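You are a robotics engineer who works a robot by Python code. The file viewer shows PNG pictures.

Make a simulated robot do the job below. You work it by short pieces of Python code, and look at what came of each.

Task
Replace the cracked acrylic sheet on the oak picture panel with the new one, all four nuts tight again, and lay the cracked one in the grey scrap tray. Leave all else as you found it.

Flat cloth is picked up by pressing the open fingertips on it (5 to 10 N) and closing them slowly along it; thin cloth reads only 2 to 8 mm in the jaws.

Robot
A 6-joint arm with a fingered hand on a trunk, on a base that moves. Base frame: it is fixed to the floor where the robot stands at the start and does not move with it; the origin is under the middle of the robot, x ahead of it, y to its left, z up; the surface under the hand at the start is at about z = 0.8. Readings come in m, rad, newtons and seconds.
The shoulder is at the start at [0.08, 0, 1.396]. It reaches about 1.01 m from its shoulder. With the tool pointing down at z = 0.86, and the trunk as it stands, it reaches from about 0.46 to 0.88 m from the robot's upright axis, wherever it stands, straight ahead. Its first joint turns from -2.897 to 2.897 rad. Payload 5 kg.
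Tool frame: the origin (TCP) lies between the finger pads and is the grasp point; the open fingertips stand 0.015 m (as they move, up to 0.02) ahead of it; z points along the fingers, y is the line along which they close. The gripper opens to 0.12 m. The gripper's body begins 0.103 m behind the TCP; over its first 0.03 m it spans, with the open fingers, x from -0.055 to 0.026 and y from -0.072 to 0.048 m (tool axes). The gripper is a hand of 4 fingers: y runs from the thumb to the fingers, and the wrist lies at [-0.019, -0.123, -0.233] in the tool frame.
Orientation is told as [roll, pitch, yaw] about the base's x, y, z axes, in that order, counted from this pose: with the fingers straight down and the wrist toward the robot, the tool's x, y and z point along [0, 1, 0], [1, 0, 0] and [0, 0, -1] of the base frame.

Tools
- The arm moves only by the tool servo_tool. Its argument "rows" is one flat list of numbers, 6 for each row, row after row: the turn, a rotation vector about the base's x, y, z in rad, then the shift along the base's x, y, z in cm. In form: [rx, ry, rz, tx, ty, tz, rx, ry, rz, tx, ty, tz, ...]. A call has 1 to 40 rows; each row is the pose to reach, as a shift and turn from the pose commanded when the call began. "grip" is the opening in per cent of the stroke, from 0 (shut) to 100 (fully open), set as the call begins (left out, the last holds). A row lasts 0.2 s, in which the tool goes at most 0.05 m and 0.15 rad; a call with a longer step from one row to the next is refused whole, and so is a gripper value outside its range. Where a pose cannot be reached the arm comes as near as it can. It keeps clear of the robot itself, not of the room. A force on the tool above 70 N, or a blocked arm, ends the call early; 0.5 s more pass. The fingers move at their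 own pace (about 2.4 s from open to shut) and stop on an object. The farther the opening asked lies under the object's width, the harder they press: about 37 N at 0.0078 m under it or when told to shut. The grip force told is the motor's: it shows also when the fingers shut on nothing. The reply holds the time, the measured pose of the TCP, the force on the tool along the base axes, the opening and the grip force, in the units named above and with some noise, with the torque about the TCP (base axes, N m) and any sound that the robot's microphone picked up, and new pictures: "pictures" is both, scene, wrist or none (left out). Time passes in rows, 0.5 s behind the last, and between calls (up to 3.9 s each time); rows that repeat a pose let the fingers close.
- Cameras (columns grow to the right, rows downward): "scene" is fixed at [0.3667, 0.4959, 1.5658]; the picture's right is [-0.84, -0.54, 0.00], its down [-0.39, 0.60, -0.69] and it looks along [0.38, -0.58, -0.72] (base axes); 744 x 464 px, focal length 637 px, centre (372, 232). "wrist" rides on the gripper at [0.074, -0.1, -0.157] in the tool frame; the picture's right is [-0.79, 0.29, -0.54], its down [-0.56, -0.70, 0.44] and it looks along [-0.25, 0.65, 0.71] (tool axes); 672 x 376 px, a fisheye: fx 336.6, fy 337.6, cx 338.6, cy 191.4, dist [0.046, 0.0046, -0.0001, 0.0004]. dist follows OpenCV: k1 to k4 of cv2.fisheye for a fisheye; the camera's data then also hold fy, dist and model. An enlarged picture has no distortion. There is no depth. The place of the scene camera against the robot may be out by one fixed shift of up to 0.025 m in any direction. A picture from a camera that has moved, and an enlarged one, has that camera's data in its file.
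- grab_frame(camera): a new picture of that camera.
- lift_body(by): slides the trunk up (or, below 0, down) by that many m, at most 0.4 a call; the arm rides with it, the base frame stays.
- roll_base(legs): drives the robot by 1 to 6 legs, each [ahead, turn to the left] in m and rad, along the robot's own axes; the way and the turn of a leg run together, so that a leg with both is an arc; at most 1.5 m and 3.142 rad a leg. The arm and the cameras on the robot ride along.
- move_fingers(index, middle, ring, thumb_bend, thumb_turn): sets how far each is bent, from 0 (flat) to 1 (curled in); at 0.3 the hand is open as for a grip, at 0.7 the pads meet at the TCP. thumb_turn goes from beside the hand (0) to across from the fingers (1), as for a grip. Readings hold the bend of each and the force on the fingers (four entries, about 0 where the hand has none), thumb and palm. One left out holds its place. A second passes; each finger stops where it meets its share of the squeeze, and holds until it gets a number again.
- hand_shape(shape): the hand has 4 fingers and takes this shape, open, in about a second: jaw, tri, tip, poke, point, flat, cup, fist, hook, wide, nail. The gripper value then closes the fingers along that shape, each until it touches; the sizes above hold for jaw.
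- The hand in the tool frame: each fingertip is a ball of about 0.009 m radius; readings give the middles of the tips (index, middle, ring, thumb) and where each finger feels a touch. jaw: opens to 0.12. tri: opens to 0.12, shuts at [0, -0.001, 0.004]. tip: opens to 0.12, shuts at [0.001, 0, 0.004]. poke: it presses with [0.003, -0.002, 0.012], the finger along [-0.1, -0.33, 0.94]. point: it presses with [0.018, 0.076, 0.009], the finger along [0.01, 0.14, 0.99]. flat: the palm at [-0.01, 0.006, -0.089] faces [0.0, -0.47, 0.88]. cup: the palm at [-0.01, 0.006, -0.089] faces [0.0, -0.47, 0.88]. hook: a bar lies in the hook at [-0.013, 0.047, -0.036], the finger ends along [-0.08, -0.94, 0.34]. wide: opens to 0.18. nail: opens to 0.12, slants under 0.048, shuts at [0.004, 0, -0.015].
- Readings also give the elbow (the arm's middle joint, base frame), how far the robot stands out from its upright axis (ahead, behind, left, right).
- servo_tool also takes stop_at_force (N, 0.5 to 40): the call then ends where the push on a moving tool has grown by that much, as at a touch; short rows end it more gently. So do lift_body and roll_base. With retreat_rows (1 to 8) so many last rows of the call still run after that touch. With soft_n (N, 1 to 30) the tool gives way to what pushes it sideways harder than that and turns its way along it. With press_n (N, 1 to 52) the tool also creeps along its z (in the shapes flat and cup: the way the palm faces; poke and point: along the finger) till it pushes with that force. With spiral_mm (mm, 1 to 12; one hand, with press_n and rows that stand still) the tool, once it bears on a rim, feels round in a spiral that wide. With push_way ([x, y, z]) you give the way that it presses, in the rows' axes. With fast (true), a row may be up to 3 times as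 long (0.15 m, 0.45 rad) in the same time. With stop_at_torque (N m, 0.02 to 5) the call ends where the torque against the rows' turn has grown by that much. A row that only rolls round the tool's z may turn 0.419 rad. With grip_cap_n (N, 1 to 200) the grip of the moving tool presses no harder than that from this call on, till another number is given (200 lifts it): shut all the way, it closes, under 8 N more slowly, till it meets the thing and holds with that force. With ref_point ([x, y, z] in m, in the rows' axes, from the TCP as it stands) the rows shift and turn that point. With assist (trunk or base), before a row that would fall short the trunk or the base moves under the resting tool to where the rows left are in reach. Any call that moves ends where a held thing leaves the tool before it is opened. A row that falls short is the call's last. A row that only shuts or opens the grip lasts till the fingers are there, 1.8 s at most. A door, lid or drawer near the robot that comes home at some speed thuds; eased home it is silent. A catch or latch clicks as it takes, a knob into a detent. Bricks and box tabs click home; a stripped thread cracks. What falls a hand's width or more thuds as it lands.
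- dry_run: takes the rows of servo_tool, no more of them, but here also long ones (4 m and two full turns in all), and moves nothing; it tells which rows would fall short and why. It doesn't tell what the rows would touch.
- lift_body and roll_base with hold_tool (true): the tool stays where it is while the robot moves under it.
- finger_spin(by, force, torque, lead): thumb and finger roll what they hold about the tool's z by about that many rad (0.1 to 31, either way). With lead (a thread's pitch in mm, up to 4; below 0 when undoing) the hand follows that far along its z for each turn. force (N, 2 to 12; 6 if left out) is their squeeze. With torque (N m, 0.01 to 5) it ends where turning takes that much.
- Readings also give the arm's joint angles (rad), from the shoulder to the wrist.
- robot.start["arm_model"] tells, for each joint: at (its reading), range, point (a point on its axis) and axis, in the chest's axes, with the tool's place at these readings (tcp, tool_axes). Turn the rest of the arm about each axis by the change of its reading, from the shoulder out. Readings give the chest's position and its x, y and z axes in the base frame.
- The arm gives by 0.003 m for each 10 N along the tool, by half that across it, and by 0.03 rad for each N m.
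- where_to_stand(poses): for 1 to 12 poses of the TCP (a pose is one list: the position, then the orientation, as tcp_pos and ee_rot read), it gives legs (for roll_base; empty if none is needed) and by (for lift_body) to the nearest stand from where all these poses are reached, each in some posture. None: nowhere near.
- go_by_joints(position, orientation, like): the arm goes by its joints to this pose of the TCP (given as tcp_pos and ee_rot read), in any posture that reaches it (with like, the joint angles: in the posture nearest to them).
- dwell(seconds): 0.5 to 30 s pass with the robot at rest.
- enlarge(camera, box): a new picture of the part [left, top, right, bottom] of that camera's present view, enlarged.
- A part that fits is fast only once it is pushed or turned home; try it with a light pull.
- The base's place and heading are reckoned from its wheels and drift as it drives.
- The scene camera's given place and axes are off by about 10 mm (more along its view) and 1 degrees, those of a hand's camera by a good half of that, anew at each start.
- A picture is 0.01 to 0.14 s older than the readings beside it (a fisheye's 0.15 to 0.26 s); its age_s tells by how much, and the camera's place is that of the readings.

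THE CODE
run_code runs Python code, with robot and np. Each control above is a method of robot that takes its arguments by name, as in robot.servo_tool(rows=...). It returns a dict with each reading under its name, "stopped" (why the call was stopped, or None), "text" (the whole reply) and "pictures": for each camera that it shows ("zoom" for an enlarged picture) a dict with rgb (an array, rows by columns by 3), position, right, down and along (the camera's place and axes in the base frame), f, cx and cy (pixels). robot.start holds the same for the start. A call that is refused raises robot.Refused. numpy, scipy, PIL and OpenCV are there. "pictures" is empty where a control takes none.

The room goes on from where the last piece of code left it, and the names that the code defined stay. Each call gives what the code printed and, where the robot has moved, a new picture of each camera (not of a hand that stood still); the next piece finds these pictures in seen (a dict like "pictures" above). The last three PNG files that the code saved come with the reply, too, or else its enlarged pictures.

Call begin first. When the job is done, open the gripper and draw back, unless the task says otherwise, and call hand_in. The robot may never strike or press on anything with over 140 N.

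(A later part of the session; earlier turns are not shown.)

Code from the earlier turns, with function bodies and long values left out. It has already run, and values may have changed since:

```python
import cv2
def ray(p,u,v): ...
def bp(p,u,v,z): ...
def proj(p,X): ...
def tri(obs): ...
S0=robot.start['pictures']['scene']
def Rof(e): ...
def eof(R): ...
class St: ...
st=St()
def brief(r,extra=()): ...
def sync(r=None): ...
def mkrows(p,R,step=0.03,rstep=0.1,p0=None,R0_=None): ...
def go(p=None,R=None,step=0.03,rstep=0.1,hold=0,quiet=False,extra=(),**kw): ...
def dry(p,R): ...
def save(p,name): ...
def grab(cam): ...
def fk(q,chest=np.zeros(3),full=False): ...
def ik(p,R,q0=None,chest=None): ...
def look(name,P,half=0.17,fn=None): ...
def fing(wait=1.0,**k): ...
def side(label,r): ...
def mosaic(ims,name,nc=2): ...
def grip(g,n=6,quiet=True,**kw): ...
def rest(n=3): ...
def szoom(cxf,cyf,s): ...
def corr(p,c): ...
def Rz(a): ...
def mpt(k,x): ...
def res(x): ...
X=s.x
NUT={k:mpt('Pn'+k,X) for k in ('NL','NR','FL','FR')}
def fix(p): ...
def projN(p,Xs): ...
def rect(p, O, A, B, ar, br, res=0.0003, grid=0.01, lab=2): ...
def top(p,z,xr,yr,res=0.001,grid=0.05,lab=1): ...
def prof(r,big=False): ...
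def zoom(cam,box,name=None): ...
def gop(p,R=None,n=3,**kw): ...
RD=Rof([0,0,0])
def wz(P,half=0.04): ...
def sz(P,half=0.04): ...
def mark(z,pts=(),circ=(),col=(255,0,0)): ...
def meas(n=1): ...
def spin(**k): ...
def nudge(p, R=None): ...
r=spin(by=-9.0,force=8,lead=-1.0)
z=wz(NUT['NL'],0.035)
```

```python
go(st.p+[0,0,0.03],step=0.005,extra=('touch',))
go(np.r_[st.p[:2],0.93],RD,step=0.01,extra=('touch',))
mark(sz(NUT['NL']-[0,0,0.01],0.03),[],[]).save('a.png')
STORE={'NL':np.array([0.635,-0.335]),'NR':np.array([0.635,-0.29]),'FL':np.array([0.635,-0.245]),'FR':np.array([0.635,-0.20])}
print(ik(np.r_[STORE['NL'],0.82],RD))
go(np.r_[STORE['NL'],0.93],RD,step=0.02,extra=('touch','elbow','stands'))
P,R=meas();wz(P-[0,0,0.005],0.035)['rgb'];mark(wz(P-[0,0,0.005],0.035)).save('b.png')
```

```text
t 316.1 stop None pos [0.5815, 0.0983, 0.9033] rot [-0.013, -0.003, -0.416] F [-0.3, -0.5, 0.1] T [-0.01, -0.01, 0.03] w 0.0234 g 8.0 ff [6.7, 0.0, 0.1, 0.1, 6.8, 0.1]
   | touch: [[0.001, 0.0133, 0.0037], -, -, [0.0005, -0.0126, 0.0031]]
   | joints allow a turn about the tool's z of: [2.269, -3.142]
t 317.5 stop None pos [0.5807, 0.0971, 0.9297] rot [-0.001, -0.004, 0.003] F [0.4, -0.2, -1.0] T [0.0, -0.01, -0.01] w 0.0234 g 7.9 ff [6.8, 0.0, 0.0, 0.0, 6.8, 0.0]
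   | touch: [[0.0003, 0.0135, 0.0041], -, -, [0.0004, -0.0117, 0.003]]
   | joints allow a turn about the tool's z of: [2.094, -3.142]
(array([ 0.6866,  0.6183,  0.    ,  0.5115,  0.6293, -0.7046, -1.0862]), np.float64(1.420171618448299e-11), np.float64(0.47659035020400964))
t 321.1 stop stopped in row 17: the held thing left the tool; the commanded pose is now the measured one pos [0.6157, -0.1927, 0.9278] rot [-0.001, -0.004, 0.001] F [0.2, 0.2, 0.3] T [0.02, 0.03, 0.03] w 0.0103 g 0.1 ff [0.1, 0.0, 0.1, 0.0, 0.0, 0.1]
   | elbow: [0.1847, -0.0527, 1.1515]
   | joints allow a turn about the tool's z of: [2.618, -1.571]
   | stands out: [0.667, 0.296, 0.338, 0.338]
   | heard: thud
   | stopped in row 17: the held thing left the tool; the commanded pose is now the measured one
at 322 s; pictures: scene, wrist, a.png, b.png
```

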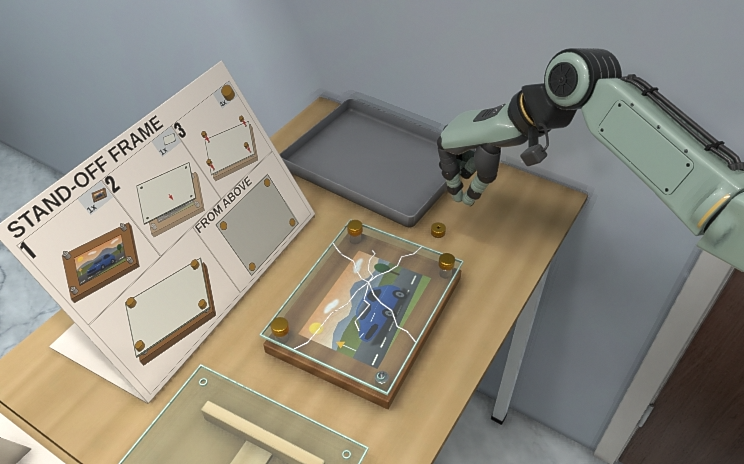

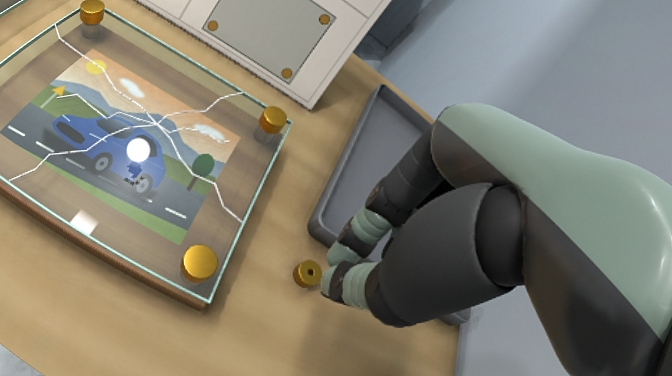

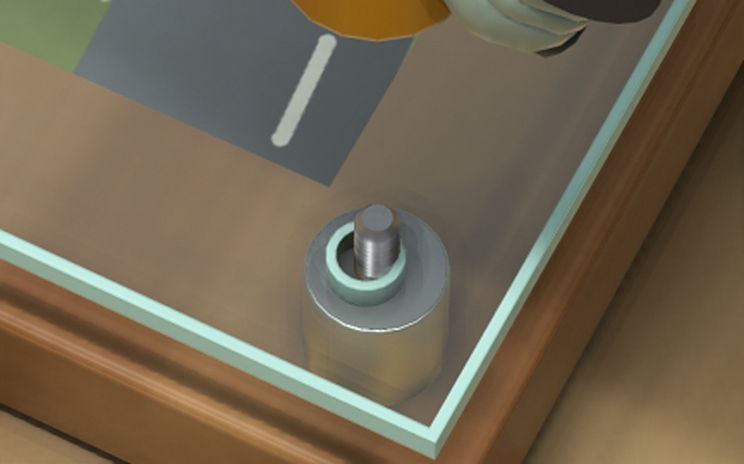

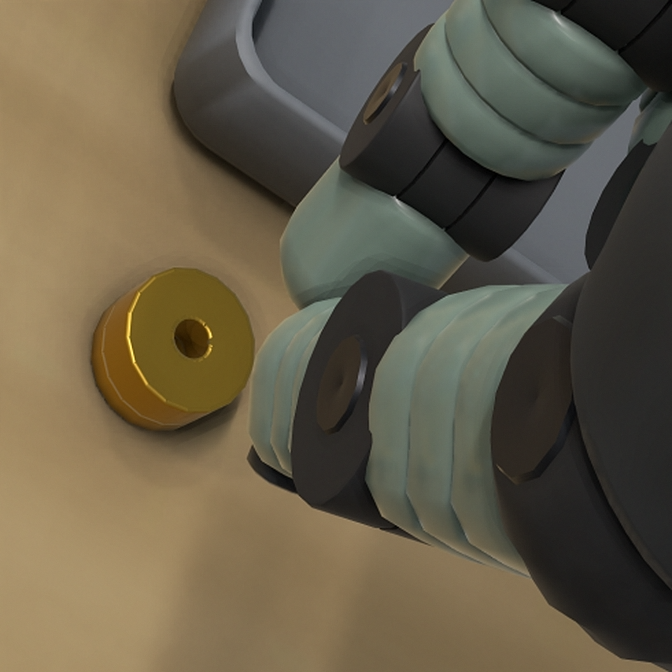

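```python
grip(32,4,grip_cap_n=8)
def to_nut(k,z=0.8620):
    xy=NUT[k][:2]
    go(np.r_[xy,0.92],RD,quiet=True)
    go(np.r_[xy,0.872],RD,step=0.015,quiet=True)
    nudge(np.r_[xy,0.870],RD)
    r=go(np.r_[xy,z],step=0.002,stop_at_force=2,quiet=True)
    P,R=meas();print(k,'at',P,P[:2]-xy,st.mF);st.p,st.R=P,R
to_nut('NR')
mark(wz(NUT['NR'],0.035),[],[(NUT['NR'],0.012)]).save('a.png')
r=spin(by=-9.0,force=10,lead=-0.2)
mark(wz(NUT['NR'],0.035),[],[(NUT['NR'],0.012)]).save('b.png')
```

```text
NR at [ 0.6027 -0.1221  0.8619] [-0.0005 -0.0001] [0.32 0.12 0.66]
t 394.8 stop None pos [0.6011, -0.1216, 0.863] rot [-0.016, -0.003, -0.422] F [0.0, 0.4, 0.4] T [0.03, 0.01, -0.02] w 0.0292 g 0.0 ff [0.0, 0.1, 0.0, 0.0, 0.1, 0.0]
   | mean force: [0.03, 0.27, -0.18]
   | fingertips: [[0.0007, 0.0247, 0.0047], [-0.0109, -0.0042, -0.0589], [-0.033, -0.0079, -0.0657], [0.0006, -0.0237, 0.003]]
   | fingers rolled: -9.006
   | strokes: 5
at 395 s; pictures: scene, wrist, a.png, b.png
```

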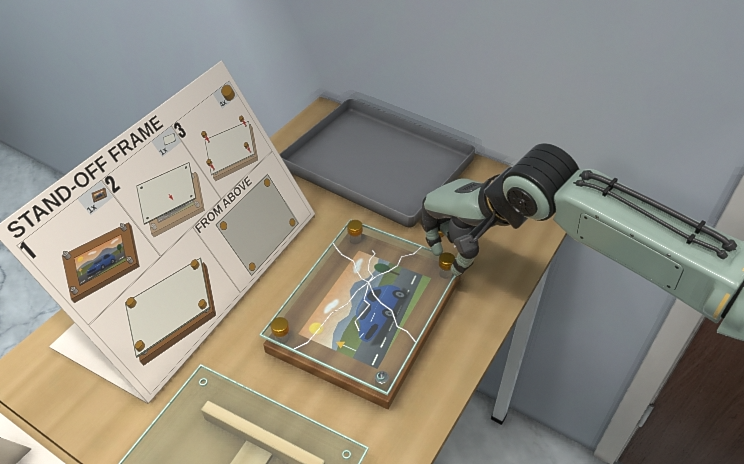

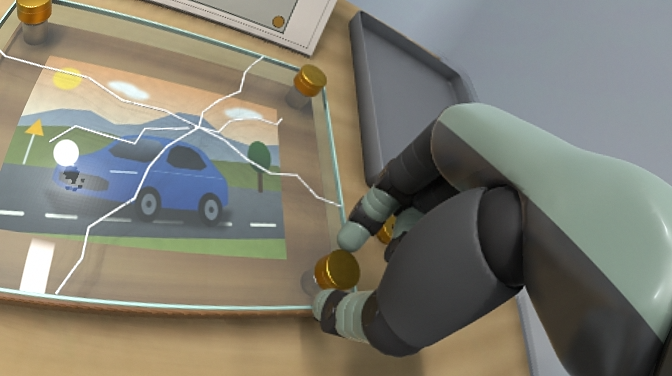

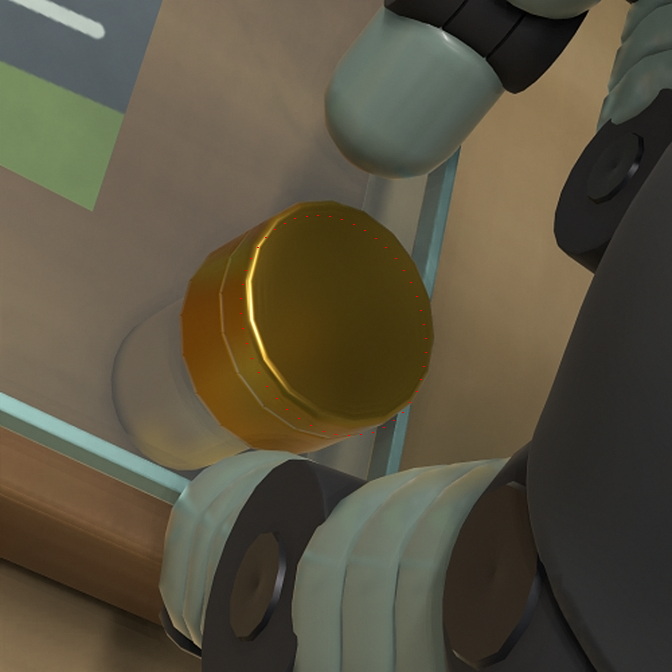

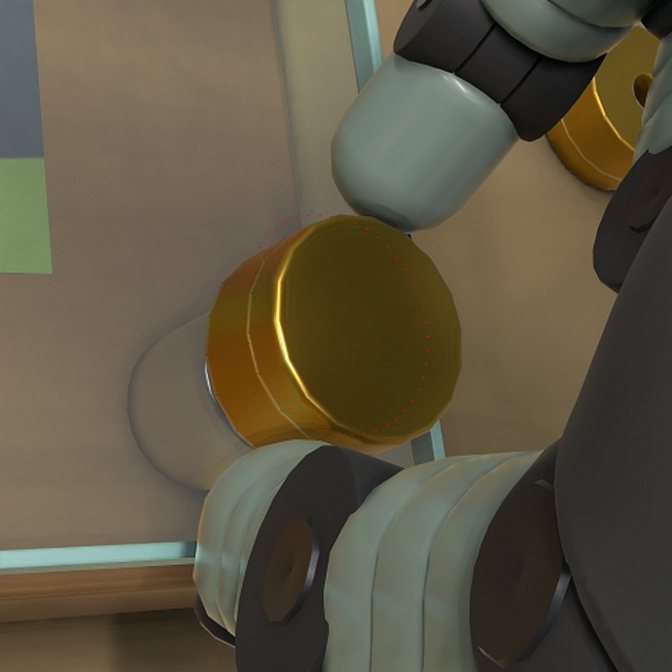

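```python
def recenter(k,z=0.8622):
    grip(30,2);go(np.r_[NUT[k][:2],max(z+0.002,st.p[2])],RD,rstep=0.14,quiet=True);nudge(np.r_[NUT[k][:2],z],RD);P,R=meas();print('at',P,st.mF);st.p,st.R=P,R
for i in range(3):
    recenter('NR')
    r=spin(by=-9.0,force=8,lead=-0.2)
    if r['stopped']: break
mark(wz(NUT['NR'],0.035),[],[(NUT['NR'],0.012)]).save('b.png')
mark(sz(NUT['NR'],0.035),[],[(NUT['NR'],0.012),(NUT['NR']+[0,0,0.01],0.012)]).save('c.png')
```

```text
at [ 0.604  -0.1226  0.8633] [-0.23  0.14 -0.13]
t 464.4 stop None pos [0.601, -0.1218, 0.8632] rot [-0.013, -0.002, -0.433] F [-0.3, -1.0, 0.1] T [0.01, -0.02, -0.04] w 0.0288 g 0.1 ff [0.0, 0.0, 0.0, 0.1, 0.1, 0.0]
   | mean force: [-0.06, 0.11, 0.12]
   | fingertips: [[0.001, 0.0249, 0.0053], [-0.0114, -0.0044, -0.0556], [-0.0331, -0.0092, -0.0663], [-0.0006, -0.0251, 0.003]]
   | fingers rolled: -9.006
   | strokes: 5
at [ 0.6046 -0.1221  0.8619] [-0.14  0.22  0.51]
t 534.4 stop None pos [0.6015, -0.1202, 0.8633] rot [-0.009, -0.002, -0.432] F [0.7, -0.4, -0.3] T [-0.01, -0.01, -0.01] w 0.0331 g 0.0 ff [0.0, 0.0, 0.0, 0.0, 0.1, 0.1]
   | mean force: [0.19, 0.01, -0.14]
   | fingertips: [[0.0012, 0.0254, 0.0052], [-0.0109, -0.0048, -0.056], [-0.0322, -0.0081, -0.0663], [0.0003, -0.0256, 0.0039]]
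   | fingers rolled: -9.006
   | strokes: 5
at [ 0.6036 -0.1224  0.8623] [ 0.04 -0.24  1.88]
t 560.9 stop it has come off its thread and is still held pos [0.601, -0.1217, 0.8667] rot [-0.01, -0.007, 1.228] F [-0.4, -0.3, -0.5] T [0.02, 0.0, 0.01] w 0.0186 g 7.6 ff [7.2, 0.0, 0.0, 0.1, 6.9, 0.1]
   | fingertips: [[0.0019, 0.0185, 0.0054], [-0.0116, -0.0029, -0.0697], [-0.0339, -0.0061, -0.0783], [0.0008, -0.019, 0.0029]]
   | touch: [[0.0024, 0.012, 0.004], -, -, [-0.0007, -0.0123, 0.0031]]
   | fingers rolled: -4.363
   | strokes: 2
   | stopped: it has come off its thread and is still held
at 561 s; pictures: scene, wrist, b.png, c.png
```

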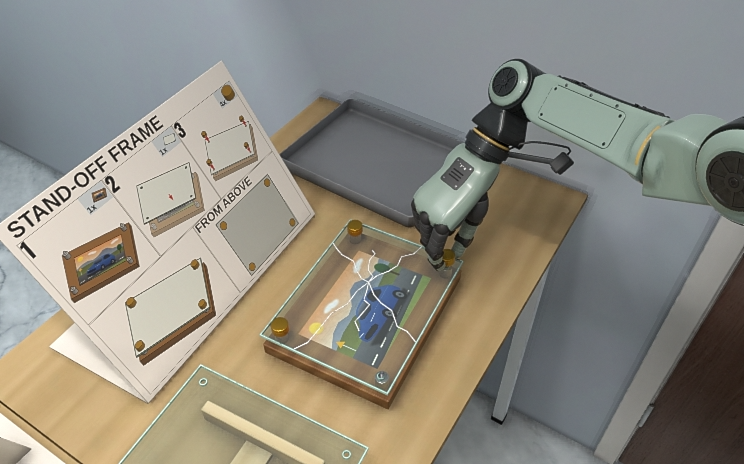

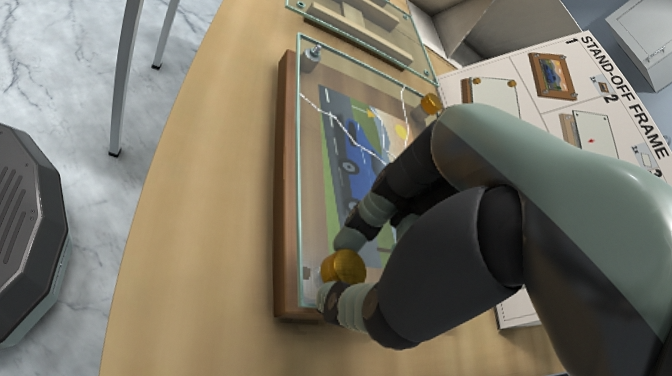

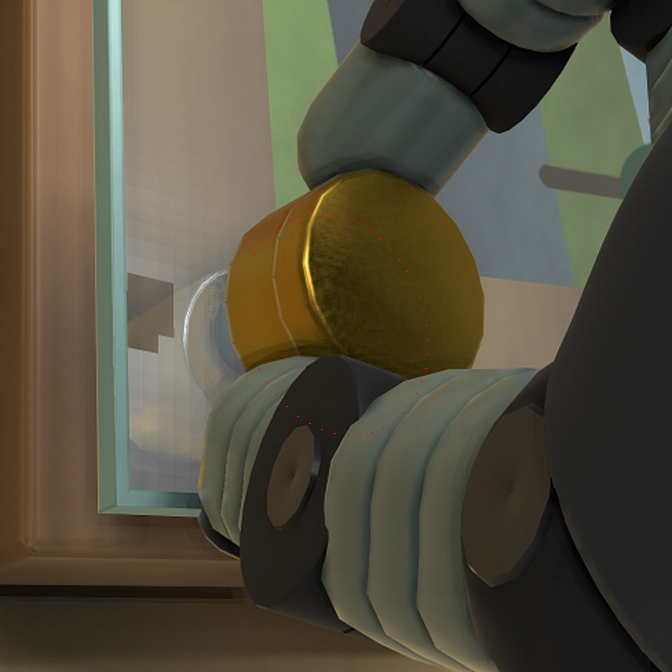

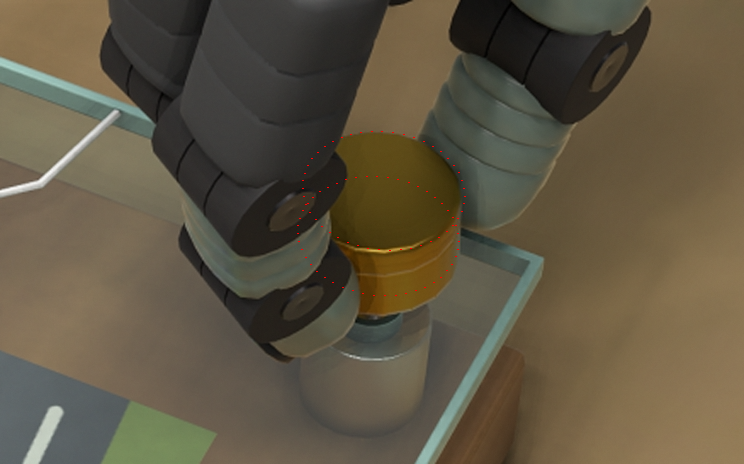

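```python
print('dropped',bp(fix(S0),437.5,227.5,0.814))
STORE={'NR':np.array([0.60,-0.34]),'FR':np.array([0.60,-0.295]),'FL':np.array([0.60,-0.25])}
def carry(p,R=None,step=0.012,rstep=0.08,**k):
    r=go(p,R,step=step,rstep=rstep,quiet=True,**k)
    if r['stopped']: raise RuntimeError(r['stopped'])
    return r
def stow(k):
    carry(st.p+[0,0,0.022],step=0.004)
    carry(np.r_[st.p[:2],0.892],RD)
    xy=STORE[k]
    if k[0]=='F': carry([0.68,-0.05,0.892])
    carry([0.66,-0.20,0.892]) if k[0]=='F' else None
    carry(np.r_[xy,0.89]);carry(np.r_[xy,0.826],step=0.008)
    nudge(np.r_[xy,0.824],RD)
    r=go(np.r_[xy,0.810],step=0.002,stop_at_force=1.5,extra=('touch',))
    P,R=meas();print(P,st.mF)
    mark(wz(P-[0,0,0.005],0.035)).save('a.png')
    grip(30,5)
    go(st.p+[0,0,0.02],step=0.005,quiet=True);go(np.r_[xy,0.90],RD,quiet=True)
    mark(wz(np.r_[xy,0.814],0.04),[],[(np.r_[xy,0.814],0.012)]).save('b.png')
stow('NR')
```

```text
dropped [ 0.6671 -0.2151  0.814 ]
t 575.2 stop stopped in row 7: the force on the tool changed by as much as was asked; the commanded pose now lies on the row's line, as far along as the tool got pos [0.6006, -0.3395, 0.8155] rot [-0.002, -0.003, 0.002] F [0.3, 0.0, 0.2] T [0.01, -0.01, -0.03] w 0.0186 g 7.8 ff [7.9, 0.0, 0.0, 0.1, 6.8, 0.1]
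   | touch: [[0.002, 0.0138, 0.0052], -, -, [-0.0006, -0.0125, 0.0032]]
   | joints allow a turn about the tool's z of: [1.745, -0.175]
   | stopped in row 7: the force on the tool changed by as much as was asked; the commanded pose now lies on the row's line, as far along as the tool got
[ 0.6005 -0.3394  0.8155] [-0.03  0.07  0.5 ]
at 580 s; pictures: scene, wrist, a.png, b.png
```

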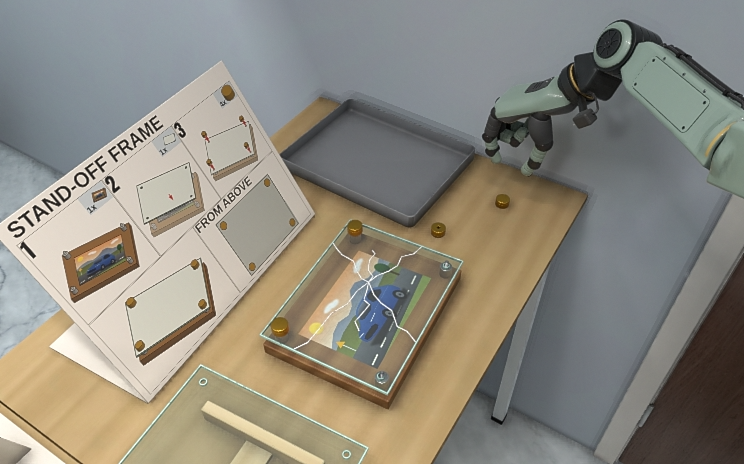

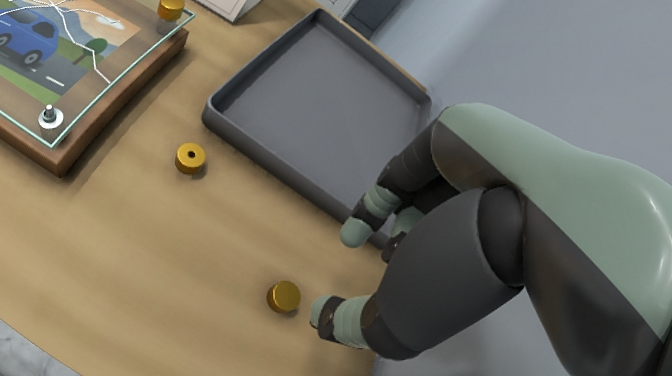

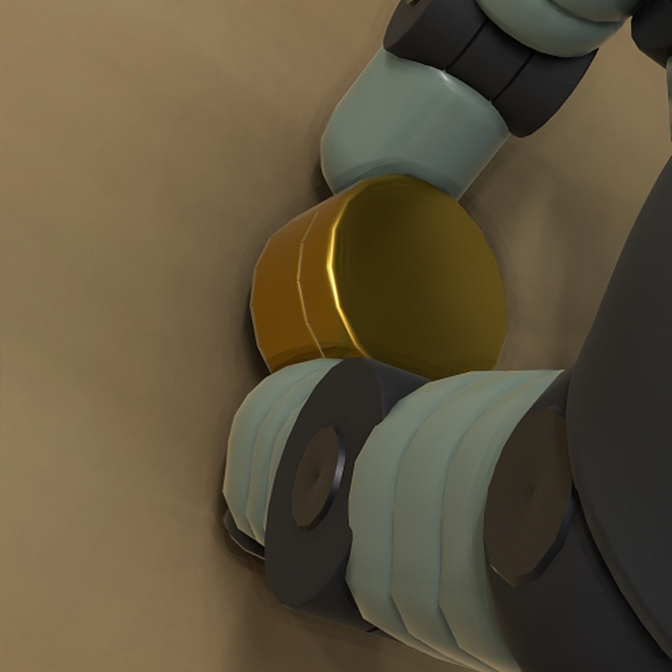

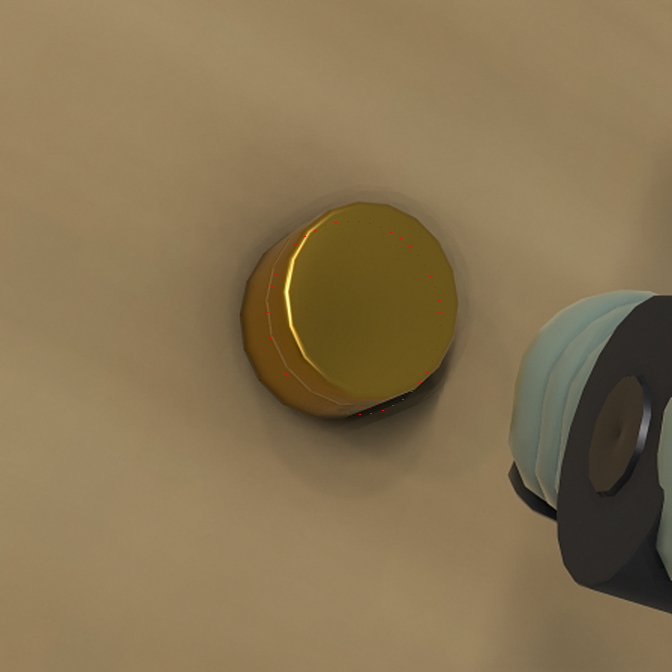

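```python
for h in (1.54,1.46,1.40,1.34):
    for k in ('FR','FL'):
        out=[]
        for sg in (1,-1):
            q=ik(np.r_[NUT[k][:2],0.862],RD,[0.1,0.5,0,0.8,0.1,-0.8,0],[0,0,h])[0];a=0
            while a<2.5:
                q,e,m=ik(np.r_[NUT[k][:2],0.862],Rof([0,0,sg*(a+0.1)]),q,[0,0,h])
                if e>1e-4 or m<0.05:break
                a+=0.1
            out.append(round(a,1))
        print(h,k,out)
```

```text
1.54 FR [0.4, 1.0]
1.54 FL [0.9, 0.9]
1.46 FR [0.8, 1.5]
1.46 FL [1.3, 1.3]
1.4 FR [1.1, 1.7]
1.4 FL [1.6, 1.5]
1.34 FR [1.3, 1.9]
1.34 FL [1.8, 1.7]
at 580 s; pictures: none, as the robot has not moved
```

```python
go([0.64,-0.15,1.06],RD,quiet=True)
r=robot.lift_body(by=-0.14);st.last=r;sync();brief(r,('chest pos',))
to_nut('FR')
mark(wz(NUT['FR'],0.035),[],[(NUT['FR'],0.012)]).save('a.png')
r=spin(by=-6.0,force=10,lead=-0.2)
mark(wz(NUT['FR'],0.035),[],[(NUT['FR'],0.012)]).save('b.png')
```

```text
t 584.9 stop None pos [0.642, -0.1493, 0.9201] rot [0.003, -0.001, -0.007] F [0.4, 0.5, 0.1] T [0.02, -0.01, -0.03] w 0.0359 g 0.0 ff [0.0, 0.1, 0.0, 0.1, 0.0, 0.1]
   | chest position: [-0.0007, 0.0006, 1.4035]
t 590.6 stop stopped in row 5: the force on the tool changed by as much as was asked; the commanded pose now lies on the row's line, as far along as the tool got pos [0.762, -0.1059, 0.8612] rot [0.003, 0.0, 0.002] F [-0.5, 1.0, 0.6] T [-0.01, 0.03, -0.02] w 0.0359 g 0.0 ff [0.0, 0.1, 0.1, 0.0, 0.6, 0.1]
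   | touch: [-, -, -, [0.0052, -0.0335, 0.0165]]
   | joints allow a turn about the tool's z of: [1.745, -1.047]
   | stopped in row 5: the force on the tool changed by as much as was asked; the commanded pose now lies on the row's line, as far along as the tool got
FR at [ 0.7621 -0.1059  0.8609] [-0.0004  0.0016] [ 0.05 -0.21  0.04]
t 649.3 stop None pos [0.7606, -0.1071, 0.8641] rot [-0.003, -0.008, -0.282] F [0.0, 0.9, 0.1] T [-0.03, 0.05, -0.03] w 0.027 g 0.1 ff [0.1, 0.1, 0.1, 0.0, 0.0, 0.0]
   | mean force: [-0.01, 0.08, -0.22]
   | fingertips: [[0.0007, 0.0246, 0.004], [-0.0118, -0.0054, -0.056], [-0.0329, -0.0086, -0.066], [0.0004, -0.0253, 0.004]]
   | fingers rolled: -6.004
   | strokes: 5
at 649 s; pictures: scene, wrist, a.png, b.png
```

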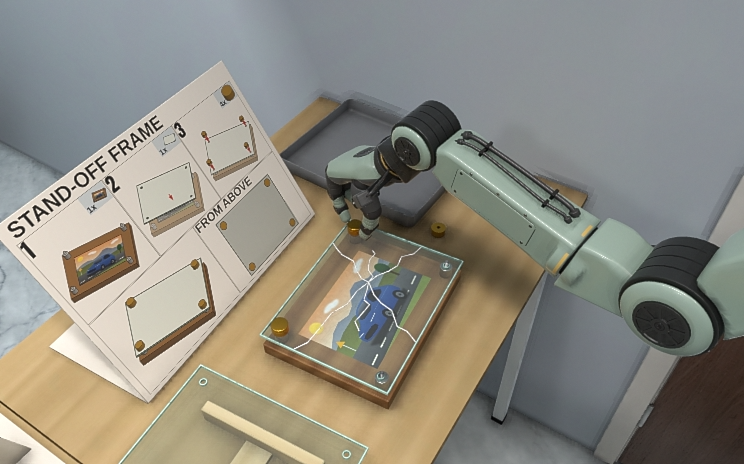

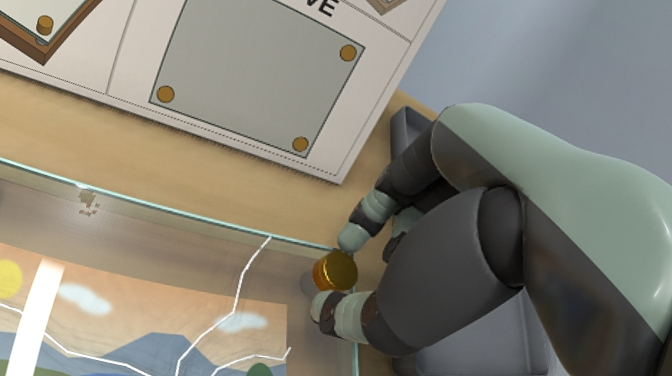

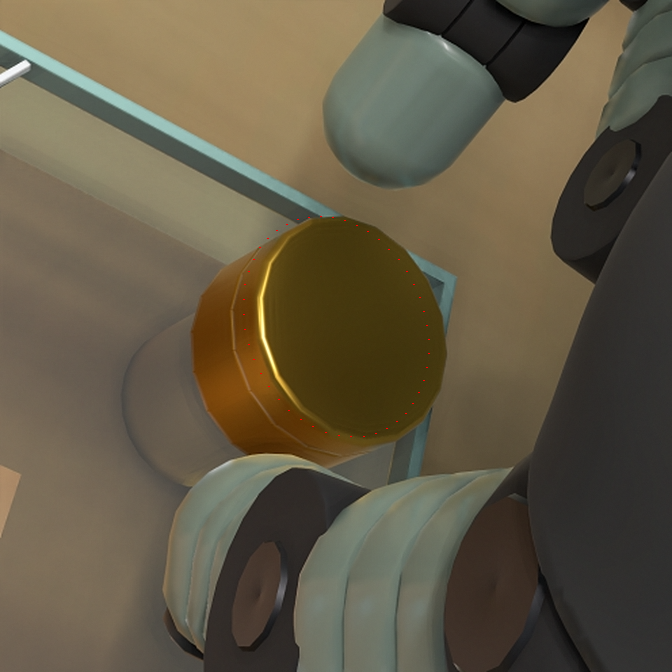

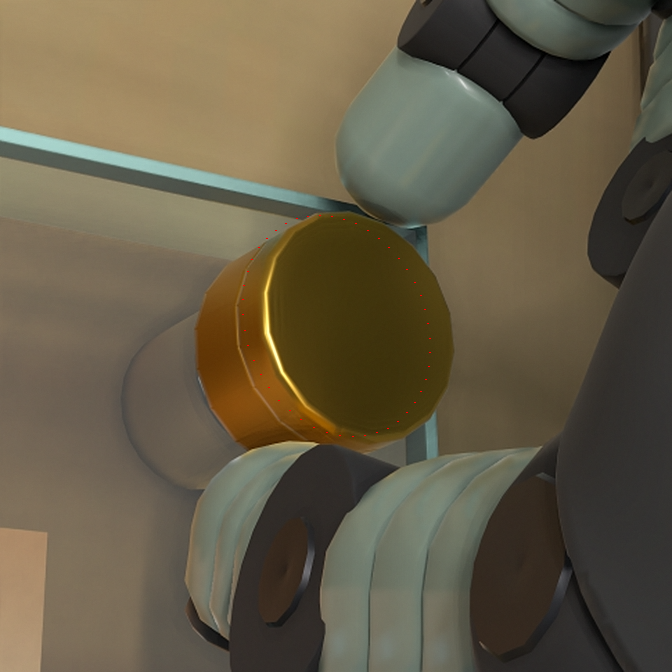

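```python
for i in range(6):
    recenter('FR')
    r=spin(by=-6.0,force=8,lead=-0.2)
    if r['stopped']: break
mark(wz(NUT['FR'],0.035),[],[(NUT['FR'],0.012)]).save('b.png')
mark(sz(NUT['FR'],0.035),[],[(NUT['FR'],0.012),(NUT['FR']+[0,0,0.01],0.012)]).save('c.png')
```

```text
at [ 0.7622 -0.1085  0.8634] [-0.01 -0.21 -0.15]
t 714.5 stop None pos [0.761, -0.1075, 0.8639] rot [0.005, 0.001, -0.285] F [0.3, 1.0, -0.5] T [-0.01, -0.04, 0.01] w 0.0287 g 0.0 ff [0.0, 0.1, 0.1, 0.0, 0.1, 0.0]
   | mean force: [0.17, 0.03, -0.25]
   | fingertips: [[0.0011, 0.0231, 0.0054], [-0.0115, -0.0043, -0.0559], [-0.0329, -0.0086, -0.066], [0.0003, -0.0243, 0.003]]
   | fingers rolled: -6.004
   | strokes: 5
at [ 0.7631 -0.1074  0.8622] [ 0.1  -0.08 -0.46]
t 775.3 stop None pos [0.7592, -0.1073, 0.864] rot [-0.007, 0.003, -0.287] F [-0.5, 0.1, 0.5] T [0.0, 0.01, 0.03] w 0.0279 g 0.0 ff [0.1, 0.0, 0.0, 0.0, 0.0, 0.1]
   | mean force: [0.12, 0.16, 0.05]
   | fingertips: [[0.0009, 0.0224, 0.0048], [-0.0108, -0.0049, -0.0567], [-0.0329, -0.008, -0.0669], [-0.0004, -0.0249, 0.0044]]
   | fingers rolled: -6.004
   | strokes: 5
at [ 0.7623 -0.1053  0.8621] [ 0.22  0.14 -0.15]
t 851.5 stop None pos [0.7614, -0.1068, 0.8642] rot [-0.006, 0.003, -0.285] F [0.3, 0.1, 0.2] T [0.01, 0.04, -0.03] w 0.0281 g 0.1 ff [0.0, 0.0, 0.0, 0.0, 0.0, 0.0]
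   | mean force: [-0.06, 0.09, -0.48]
   | fingertips: [[0.0014, 0.0234, 0.0051], [-0.0114, -0.0042, -0.055], [-0.0329, -0.008, -0.0669], [0.0, -0.0247, 0.0037]]
   | fingers rolled: -6.004
   | strokes: 7
at [ 0.764  -0.1081  0.8639] [-0.07  0.21  0.04]
t 886.1 stop it has come off its thread and is still held pos [0.761, -0.1075, 0.8679] rot [-0.006, -0.002, 0.702] F [0.4, 0.2, -0.4] T [0.0, 0.02, -0.02] w 0.0212 g 7.6 ff [7.2, 0.1, 0.0, 0.1, 7.1, 0.1]
   | fingertips: [[0.0006, 0.0178, 0.0043], [-0.0111, -0.003, -0.0707], [-0.0326, -0.0049, -0.0771], [0.0005, -0.0204, 0.0025]]
   | touch: [[-0.0002, 0.0107, 0.0053], -, -, [0.0003, -0.0129, 0.0032]]
   | fingers rolled: -3.84
   | strokes: 3
   | stopped: it has come off its thread and is still held
at 886 s; pictures: scene, wrist, b.png, c.png
```

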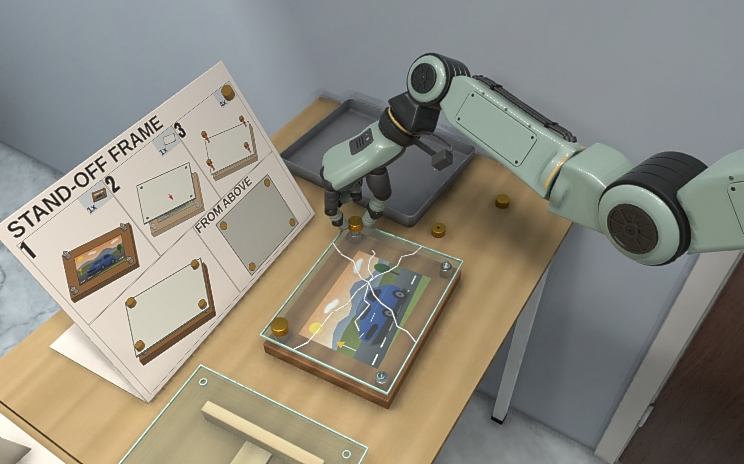

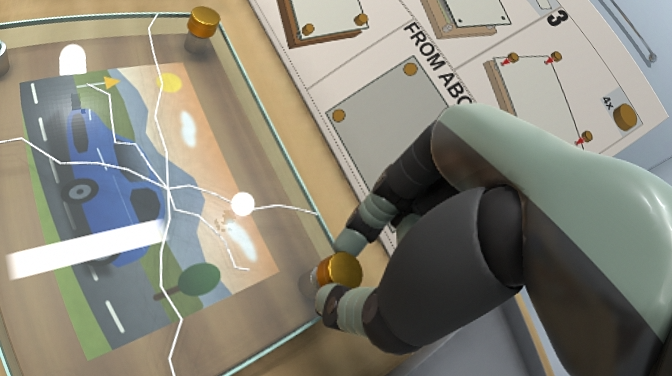

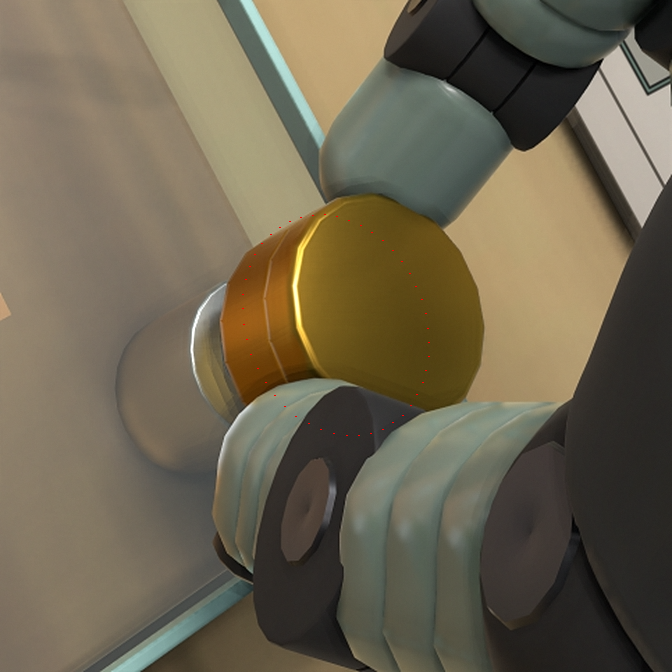

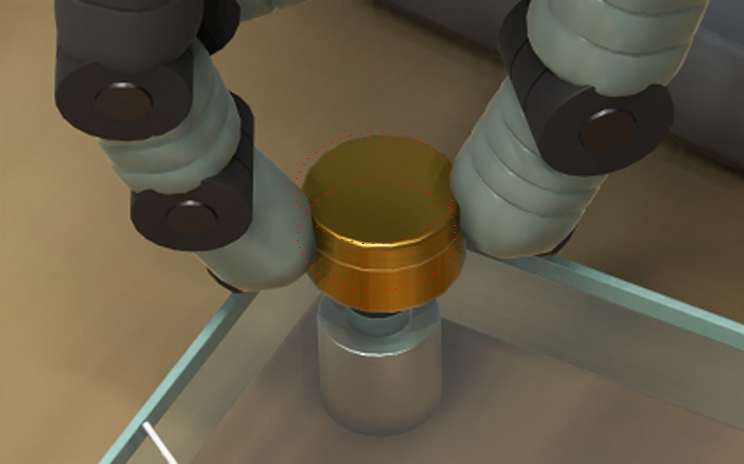

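```python
stow('FR')
to_nut('FL')
r=spin(by=-6.0,force=10,lead=-0.2)
for i in range(6):
    if r['stopped']: break
    recenter('FL',0.8618)
    r=spin(by=-6.0,force=8,lead=-0.2)
mark(sz(NUT['FL'],0.035),[],[(NUT['FL'],0.012),(NUT['FL']+[0,0,0.01],0.012)]).save('c.png')
```

```text
t 902.6 stop stopped in row 6: the force on the tool changed by as much as was asked; the commanded pose now lies on the row's line, as far along as the tool got pos [0.5995, -0.2938, 0.8145] rot [0.004, -0.006, 0.001] F [0.7, -0.2, -0.3] T [0.01, -0.03, -0.02] w 0.0183 g 7.7 ff [7.2, 0.0, 0.0, 0.0, 6.7, 0.0]
   | touch: [[0.0011, 0.0115, 0.0063], -, -, [-0.0004, -0.0128, 0.0039]]
   | joints allow a turn about the tool's z of: [2.618, -1.222]
   | stopped in row 6: the force on the tool changed by as much as was asked; the commanded pose now lies on the row's line, as far along as the tool got
[ 0.5996 -0.2938  0.8144] [-0.07  0.02  0.51]
t 915.5 stop stopped in row 5: the force on the tool changed by as much as was asked; the commanded pose now lies on the row's line, as far along as the tool got pos [0.7422, 0.1127, 0.8615] rot [-0.001, 0.003, 0.003] F [-0.2, 0.4, 0.5] T [0.03, 0.0, -0.01] w 0.0385 g 0.0 ff [0.0, 0.1, 0.0, 0.0, 0.3, 0.0]
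   | joints allow a turn about the tool's z of: [1.571, -1.571]
   | stopped in row 5: the force on the tool changed by as much as was asked; the commanded pose now lies on the row's line, as far along as the tool got
FL at [0.7422 0.1127 0.8615] [-0.0004  0.0011] [-0.33 -0.04  0.47]
t 963.2 stop None pos [0.742, 0.1126, 0.8635] rot [0.002, 0.0, 0.761] F [0.9, 0.4, 0.0] T [0.03, 0.0, -0.03] w 0.0317 g 0.1 ff [0.0, 0.1, 0.0, 0.0, 0.0, 0.0]
   | mean force: [0.25, -0.08, -0.16]
   | fingertips: [[0.0013, 0.0248, 0.0047], [-0.0109, -0.0052, -0.0556], [-0.033, -0.008, -0.0659], [-0.0001, -0.0258, 0.0044]]
   | fingers rolled: -6.004
   | strokes: 4
at [0.7421 0.1121 0.862 ] [0.11 0.1  0.13]
t 1014.2 stop None pos [0.7411, 0.1127, 0.8634] rot [-0.01, 0.0, 0.768] F [0.8, 0.9, -0.9] T [0.03, -0.01, -0.04] w 0.0246 g 0.1 ff [0.0, 0.0, 0.0, 0.1, 0.0, 0.1]
   | mean force: [-0.01, 0.17, 0.23]
   | fingertips: [[0.001, 0.0232, 0.0043], [-0.0117, -0.0051, -0.0565], [-0.033, -0.008, -0.0659], [-0.0001, -0.0242, 0.0043]]
   | fingers rolled: -6.004
   | strokes: 4
at [0.7425 0.1123 0.8632] [ 0.2  -0.29  0.36]
t 1069.2 stop None pos [0.7405, 0.1135, 0.8651] rot [-0.003, 0.005, 0.766] F [0.0, -0.2, -0.4] T [0.01, 0.04, -0.03] w 0.0243 g 0.1 ff [0.0, 0.1, 0.0, 0.0, 0.0, 0.0]
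   | mean force: [0.01, 0.14, 0.1]
   | fingertips: [[0.0016, 0.0224, 0.0049], [-0.0104, -0.0051, -0.056], [-0.033, -0.008, -0.0659], [0.0001, -0.0246, 0.005]]
   | fingers rolled: -6.004
   | strokes: 4
at [0.7426 0.1114 0.8617] [0.06 0.19 0.05]
t 1097.7 stop the grip shut on nothing pos [0.7547, 0.1132, 0.8645] rot [-0.003, 0.0, 1.047] F [3.1, -0.5, 0.0] T [0.02, -0.01, 0.01] w 0.0003 g 7.8 ff [0.0, 0.0, 0.0, 0.1, 0.0, 0.1]
   | mean force: [4.01, -0.85, 0.11]
   | fingertips: [[0.0023, 0.0024, 0.0038], [-0.0117, -0.0016, -0.0693], [-0.0327, -0.0052, -0.0777], [-0.0012, -0.0117, 0.002]]
   | fingers rolled: -1.641
   | strokes: 2
   | stopped: the grip shut on nothing
at 1098 s; pictures: scene, wrist, a.png, b.png, c.png
```

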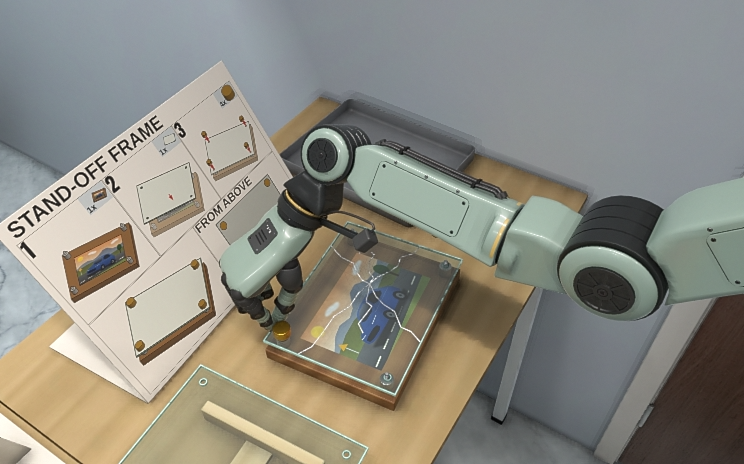

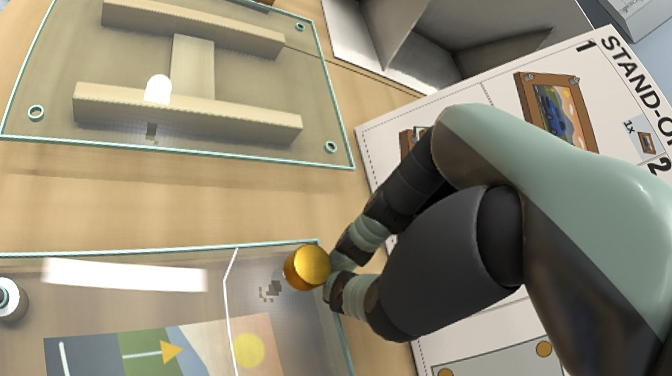

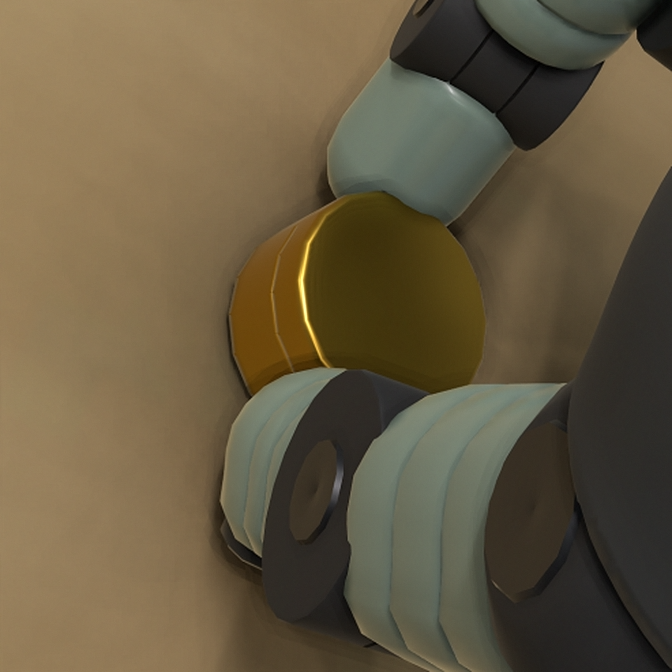

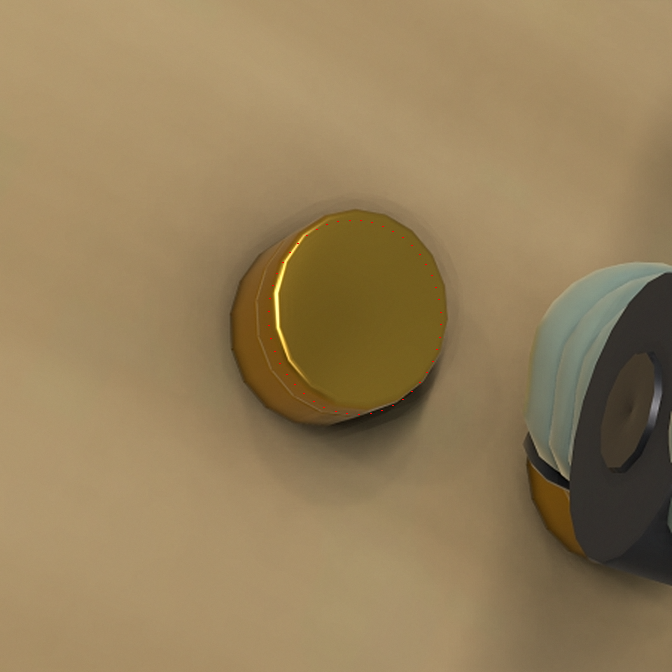

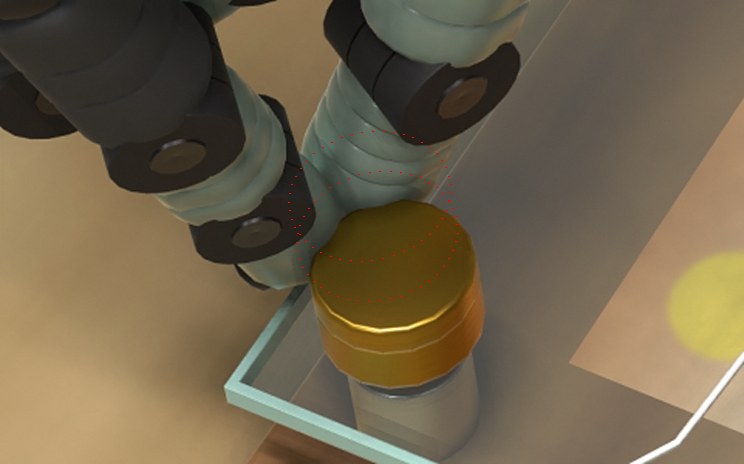

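```python
go(st.p+[0.005,0,0.0],step=0.003,quiet=True)
go(st.p+[0,0,0.03],step=0.006)
grip(32,3)
go([0.62,-0.15,0.98],RD,quiet=True)
PAN0=X[:3].copy();PAN=PAN0.copy()
def pw(l,pan=None):
    pan=PAN if pan is None else pan; return Rz(pan[2])@np.array(l,float)+[pan[0],pan[1],0]
def panrect(p,pan,z=0.8185,res=0.0005,hx=0.062,hy=0.092):
    R=Rz(pan[2]);return np.array(rect(p,[pan[0],pan[1],z],R[:,1],R[:,0],(hy,-hy),(hx,-hx),res,0))
REF=panrect(S0,PAN0)
def track(p=None,ref=None,mask=None):
    global PAN,NUT
    p=p or sz(pw([0,0,0.82]),0.12);ref=REF if ref is None else ref
    pan=PAN.copy()
    for it in range(3):
        cur=panrect(p,pan)
        g=lambda a:cv2.GaussianBlur((a[...,0].astype(np.float32)-a[...,2].astype(np.float32)),(0,0),3 if it==0 else 2)
        W=np.eye(2,3,dtype=np.float32)
        cc,W=cv2.findTransformECC(g(ref),g(cur),W,cv2.MOTION_EUCLIDEAN,(3,200,1e-6),mask,1)
        h,w=ref.shape[:2];c=np.array([w/2,h/2]);d=(W[:,:2]@c+W[:,2]-c)*0.0005;a=np.arctan2(W[1,0],W[0,0])
        pan=np.r_[pw([-d[1],-d[0],0],pan)[:2],pan[2]-a]
    print('panel',pan,'moved',pan-PAN,'cc',cc);PAN=pan
    NUT={k:pw([.08*(1 if k[0]=='F' else -1),.11*(1 if k[1]=='L' else -1),0.8595]) for k in NUT}
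    return p
p=track();print(NUT)
mark(sz(pw([0,0,0.83]),0.13),[NUT[k]-[0,0,0.006] for k in NUT],[(NUT['FL']+[0,0,0.004],0.012)]).save('a.png')
```

```text
t 1098.9 stop stopped in row 2: the held thing left the tool; the commanded pose is now the measured one pos [0.7581, 0.112, 0.8611] rot [-0.001, 0.0, 1.047] F [-1.0, 0.1, -0.3] T [0.0, 0.01, 0.03] w 0.0003 g 5.7 ff [0.1, 0.0, 0.0, 0.0, 0.1, 0.1]
   | joints allow a turn about the tool's z of: [2.443, -0.349]
   | stopped in row 2: the held thing left the tool; the commanded pose is now the measured one
t 1100.4 stop None pos [0.7585, 0.1137, 0.8915] rot [-0.001, 0.0, 1.047] F [-0.1, 0.5, -0.5] T [0.01, -0.01, 0.01] w 0.0003 g 8.2 ff [0.0, 0.0, 0.1, 0.0, 0.0, 0.0]
   | joints allow a turn about the tool's z of: [2.443, -0.524]
panel [ 0.6697 -0.003   0.1293] moved [-0.0032  0.0022  0.0384] cc 0.9862261070024432
{'NL': array([0.5762, 0.0958, 0.8595]), 'NR': array([ 0.6045, -0.1224,  0.8595]), 'FL': array([0.7348, 0.1164, 0.8595]), 'FR': array([ 0.7632, -0.1018,  0.8595])}
at 1105 s; pictures: scene, wrist, a.png
```

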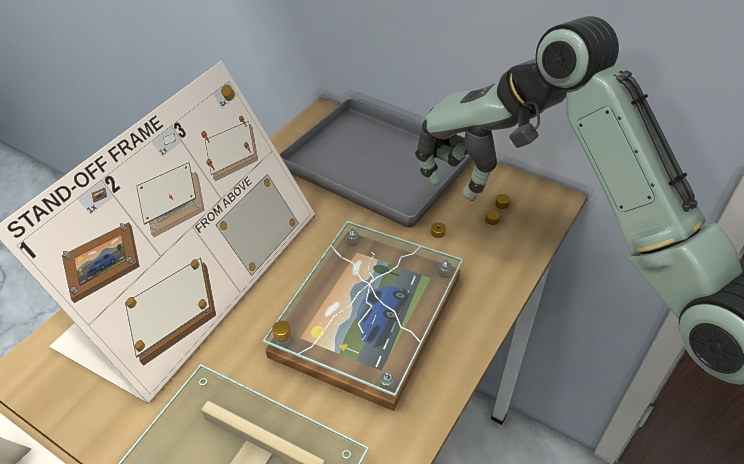

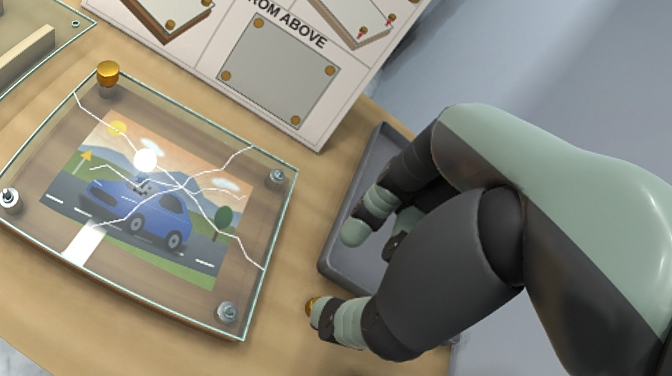

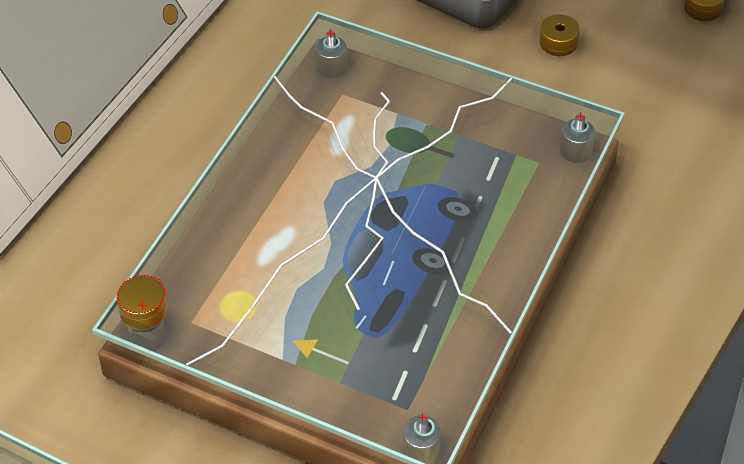

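```python
to_nut('FL',0.863)
mark(wz(NUT['FL'],0.035),[],[(NUT['FL']+[0,0,0.004],0.012)]).save('a.png')
r=spin(by=-4.5,force=7,lead=-0.2)
mark(wz(NUT['FL'],0.035),[],[(NUT['FL']+[0,0,0.004],0.012)]).save('b.png')
mark(sz(NUT['FL'],0.035),[],[(NUT['FL'],0.012),(NUT['FL']+[0,0,0.01],0.012)]).save('c.png')
```

```text
FL at [0.7331 0.1165 0.8629] [-0.0017  0.0001] [ 0.02 -0.26 -0.16]
t 1155.9 stop None pos [0.7346, 0.1159, 0.8634] rot [-0.004, -0.007, -0.744] F [0.0, 0.4, 0.2] T [-0.01, -0.05, -0.01] w 0.0295 g 0.0 ff [0.0, 0.0, 0.1, 0.0, 0.0, 0.0]
   | mean force: [0.21, 0.01, -0.1]
   | fingertips: [[0.0011, 0.0246, 0.0052], [-0.0107, -0.0039, -0.0555], [-0.0335, -0.0075, -0.0657], [0.0004, -0.0243, 0.0028]]
   | fingers rolled: -4.503
   | strokes: 4
at 1156 s; pictures: scene, wrist, a.png, b.png, c.png
```

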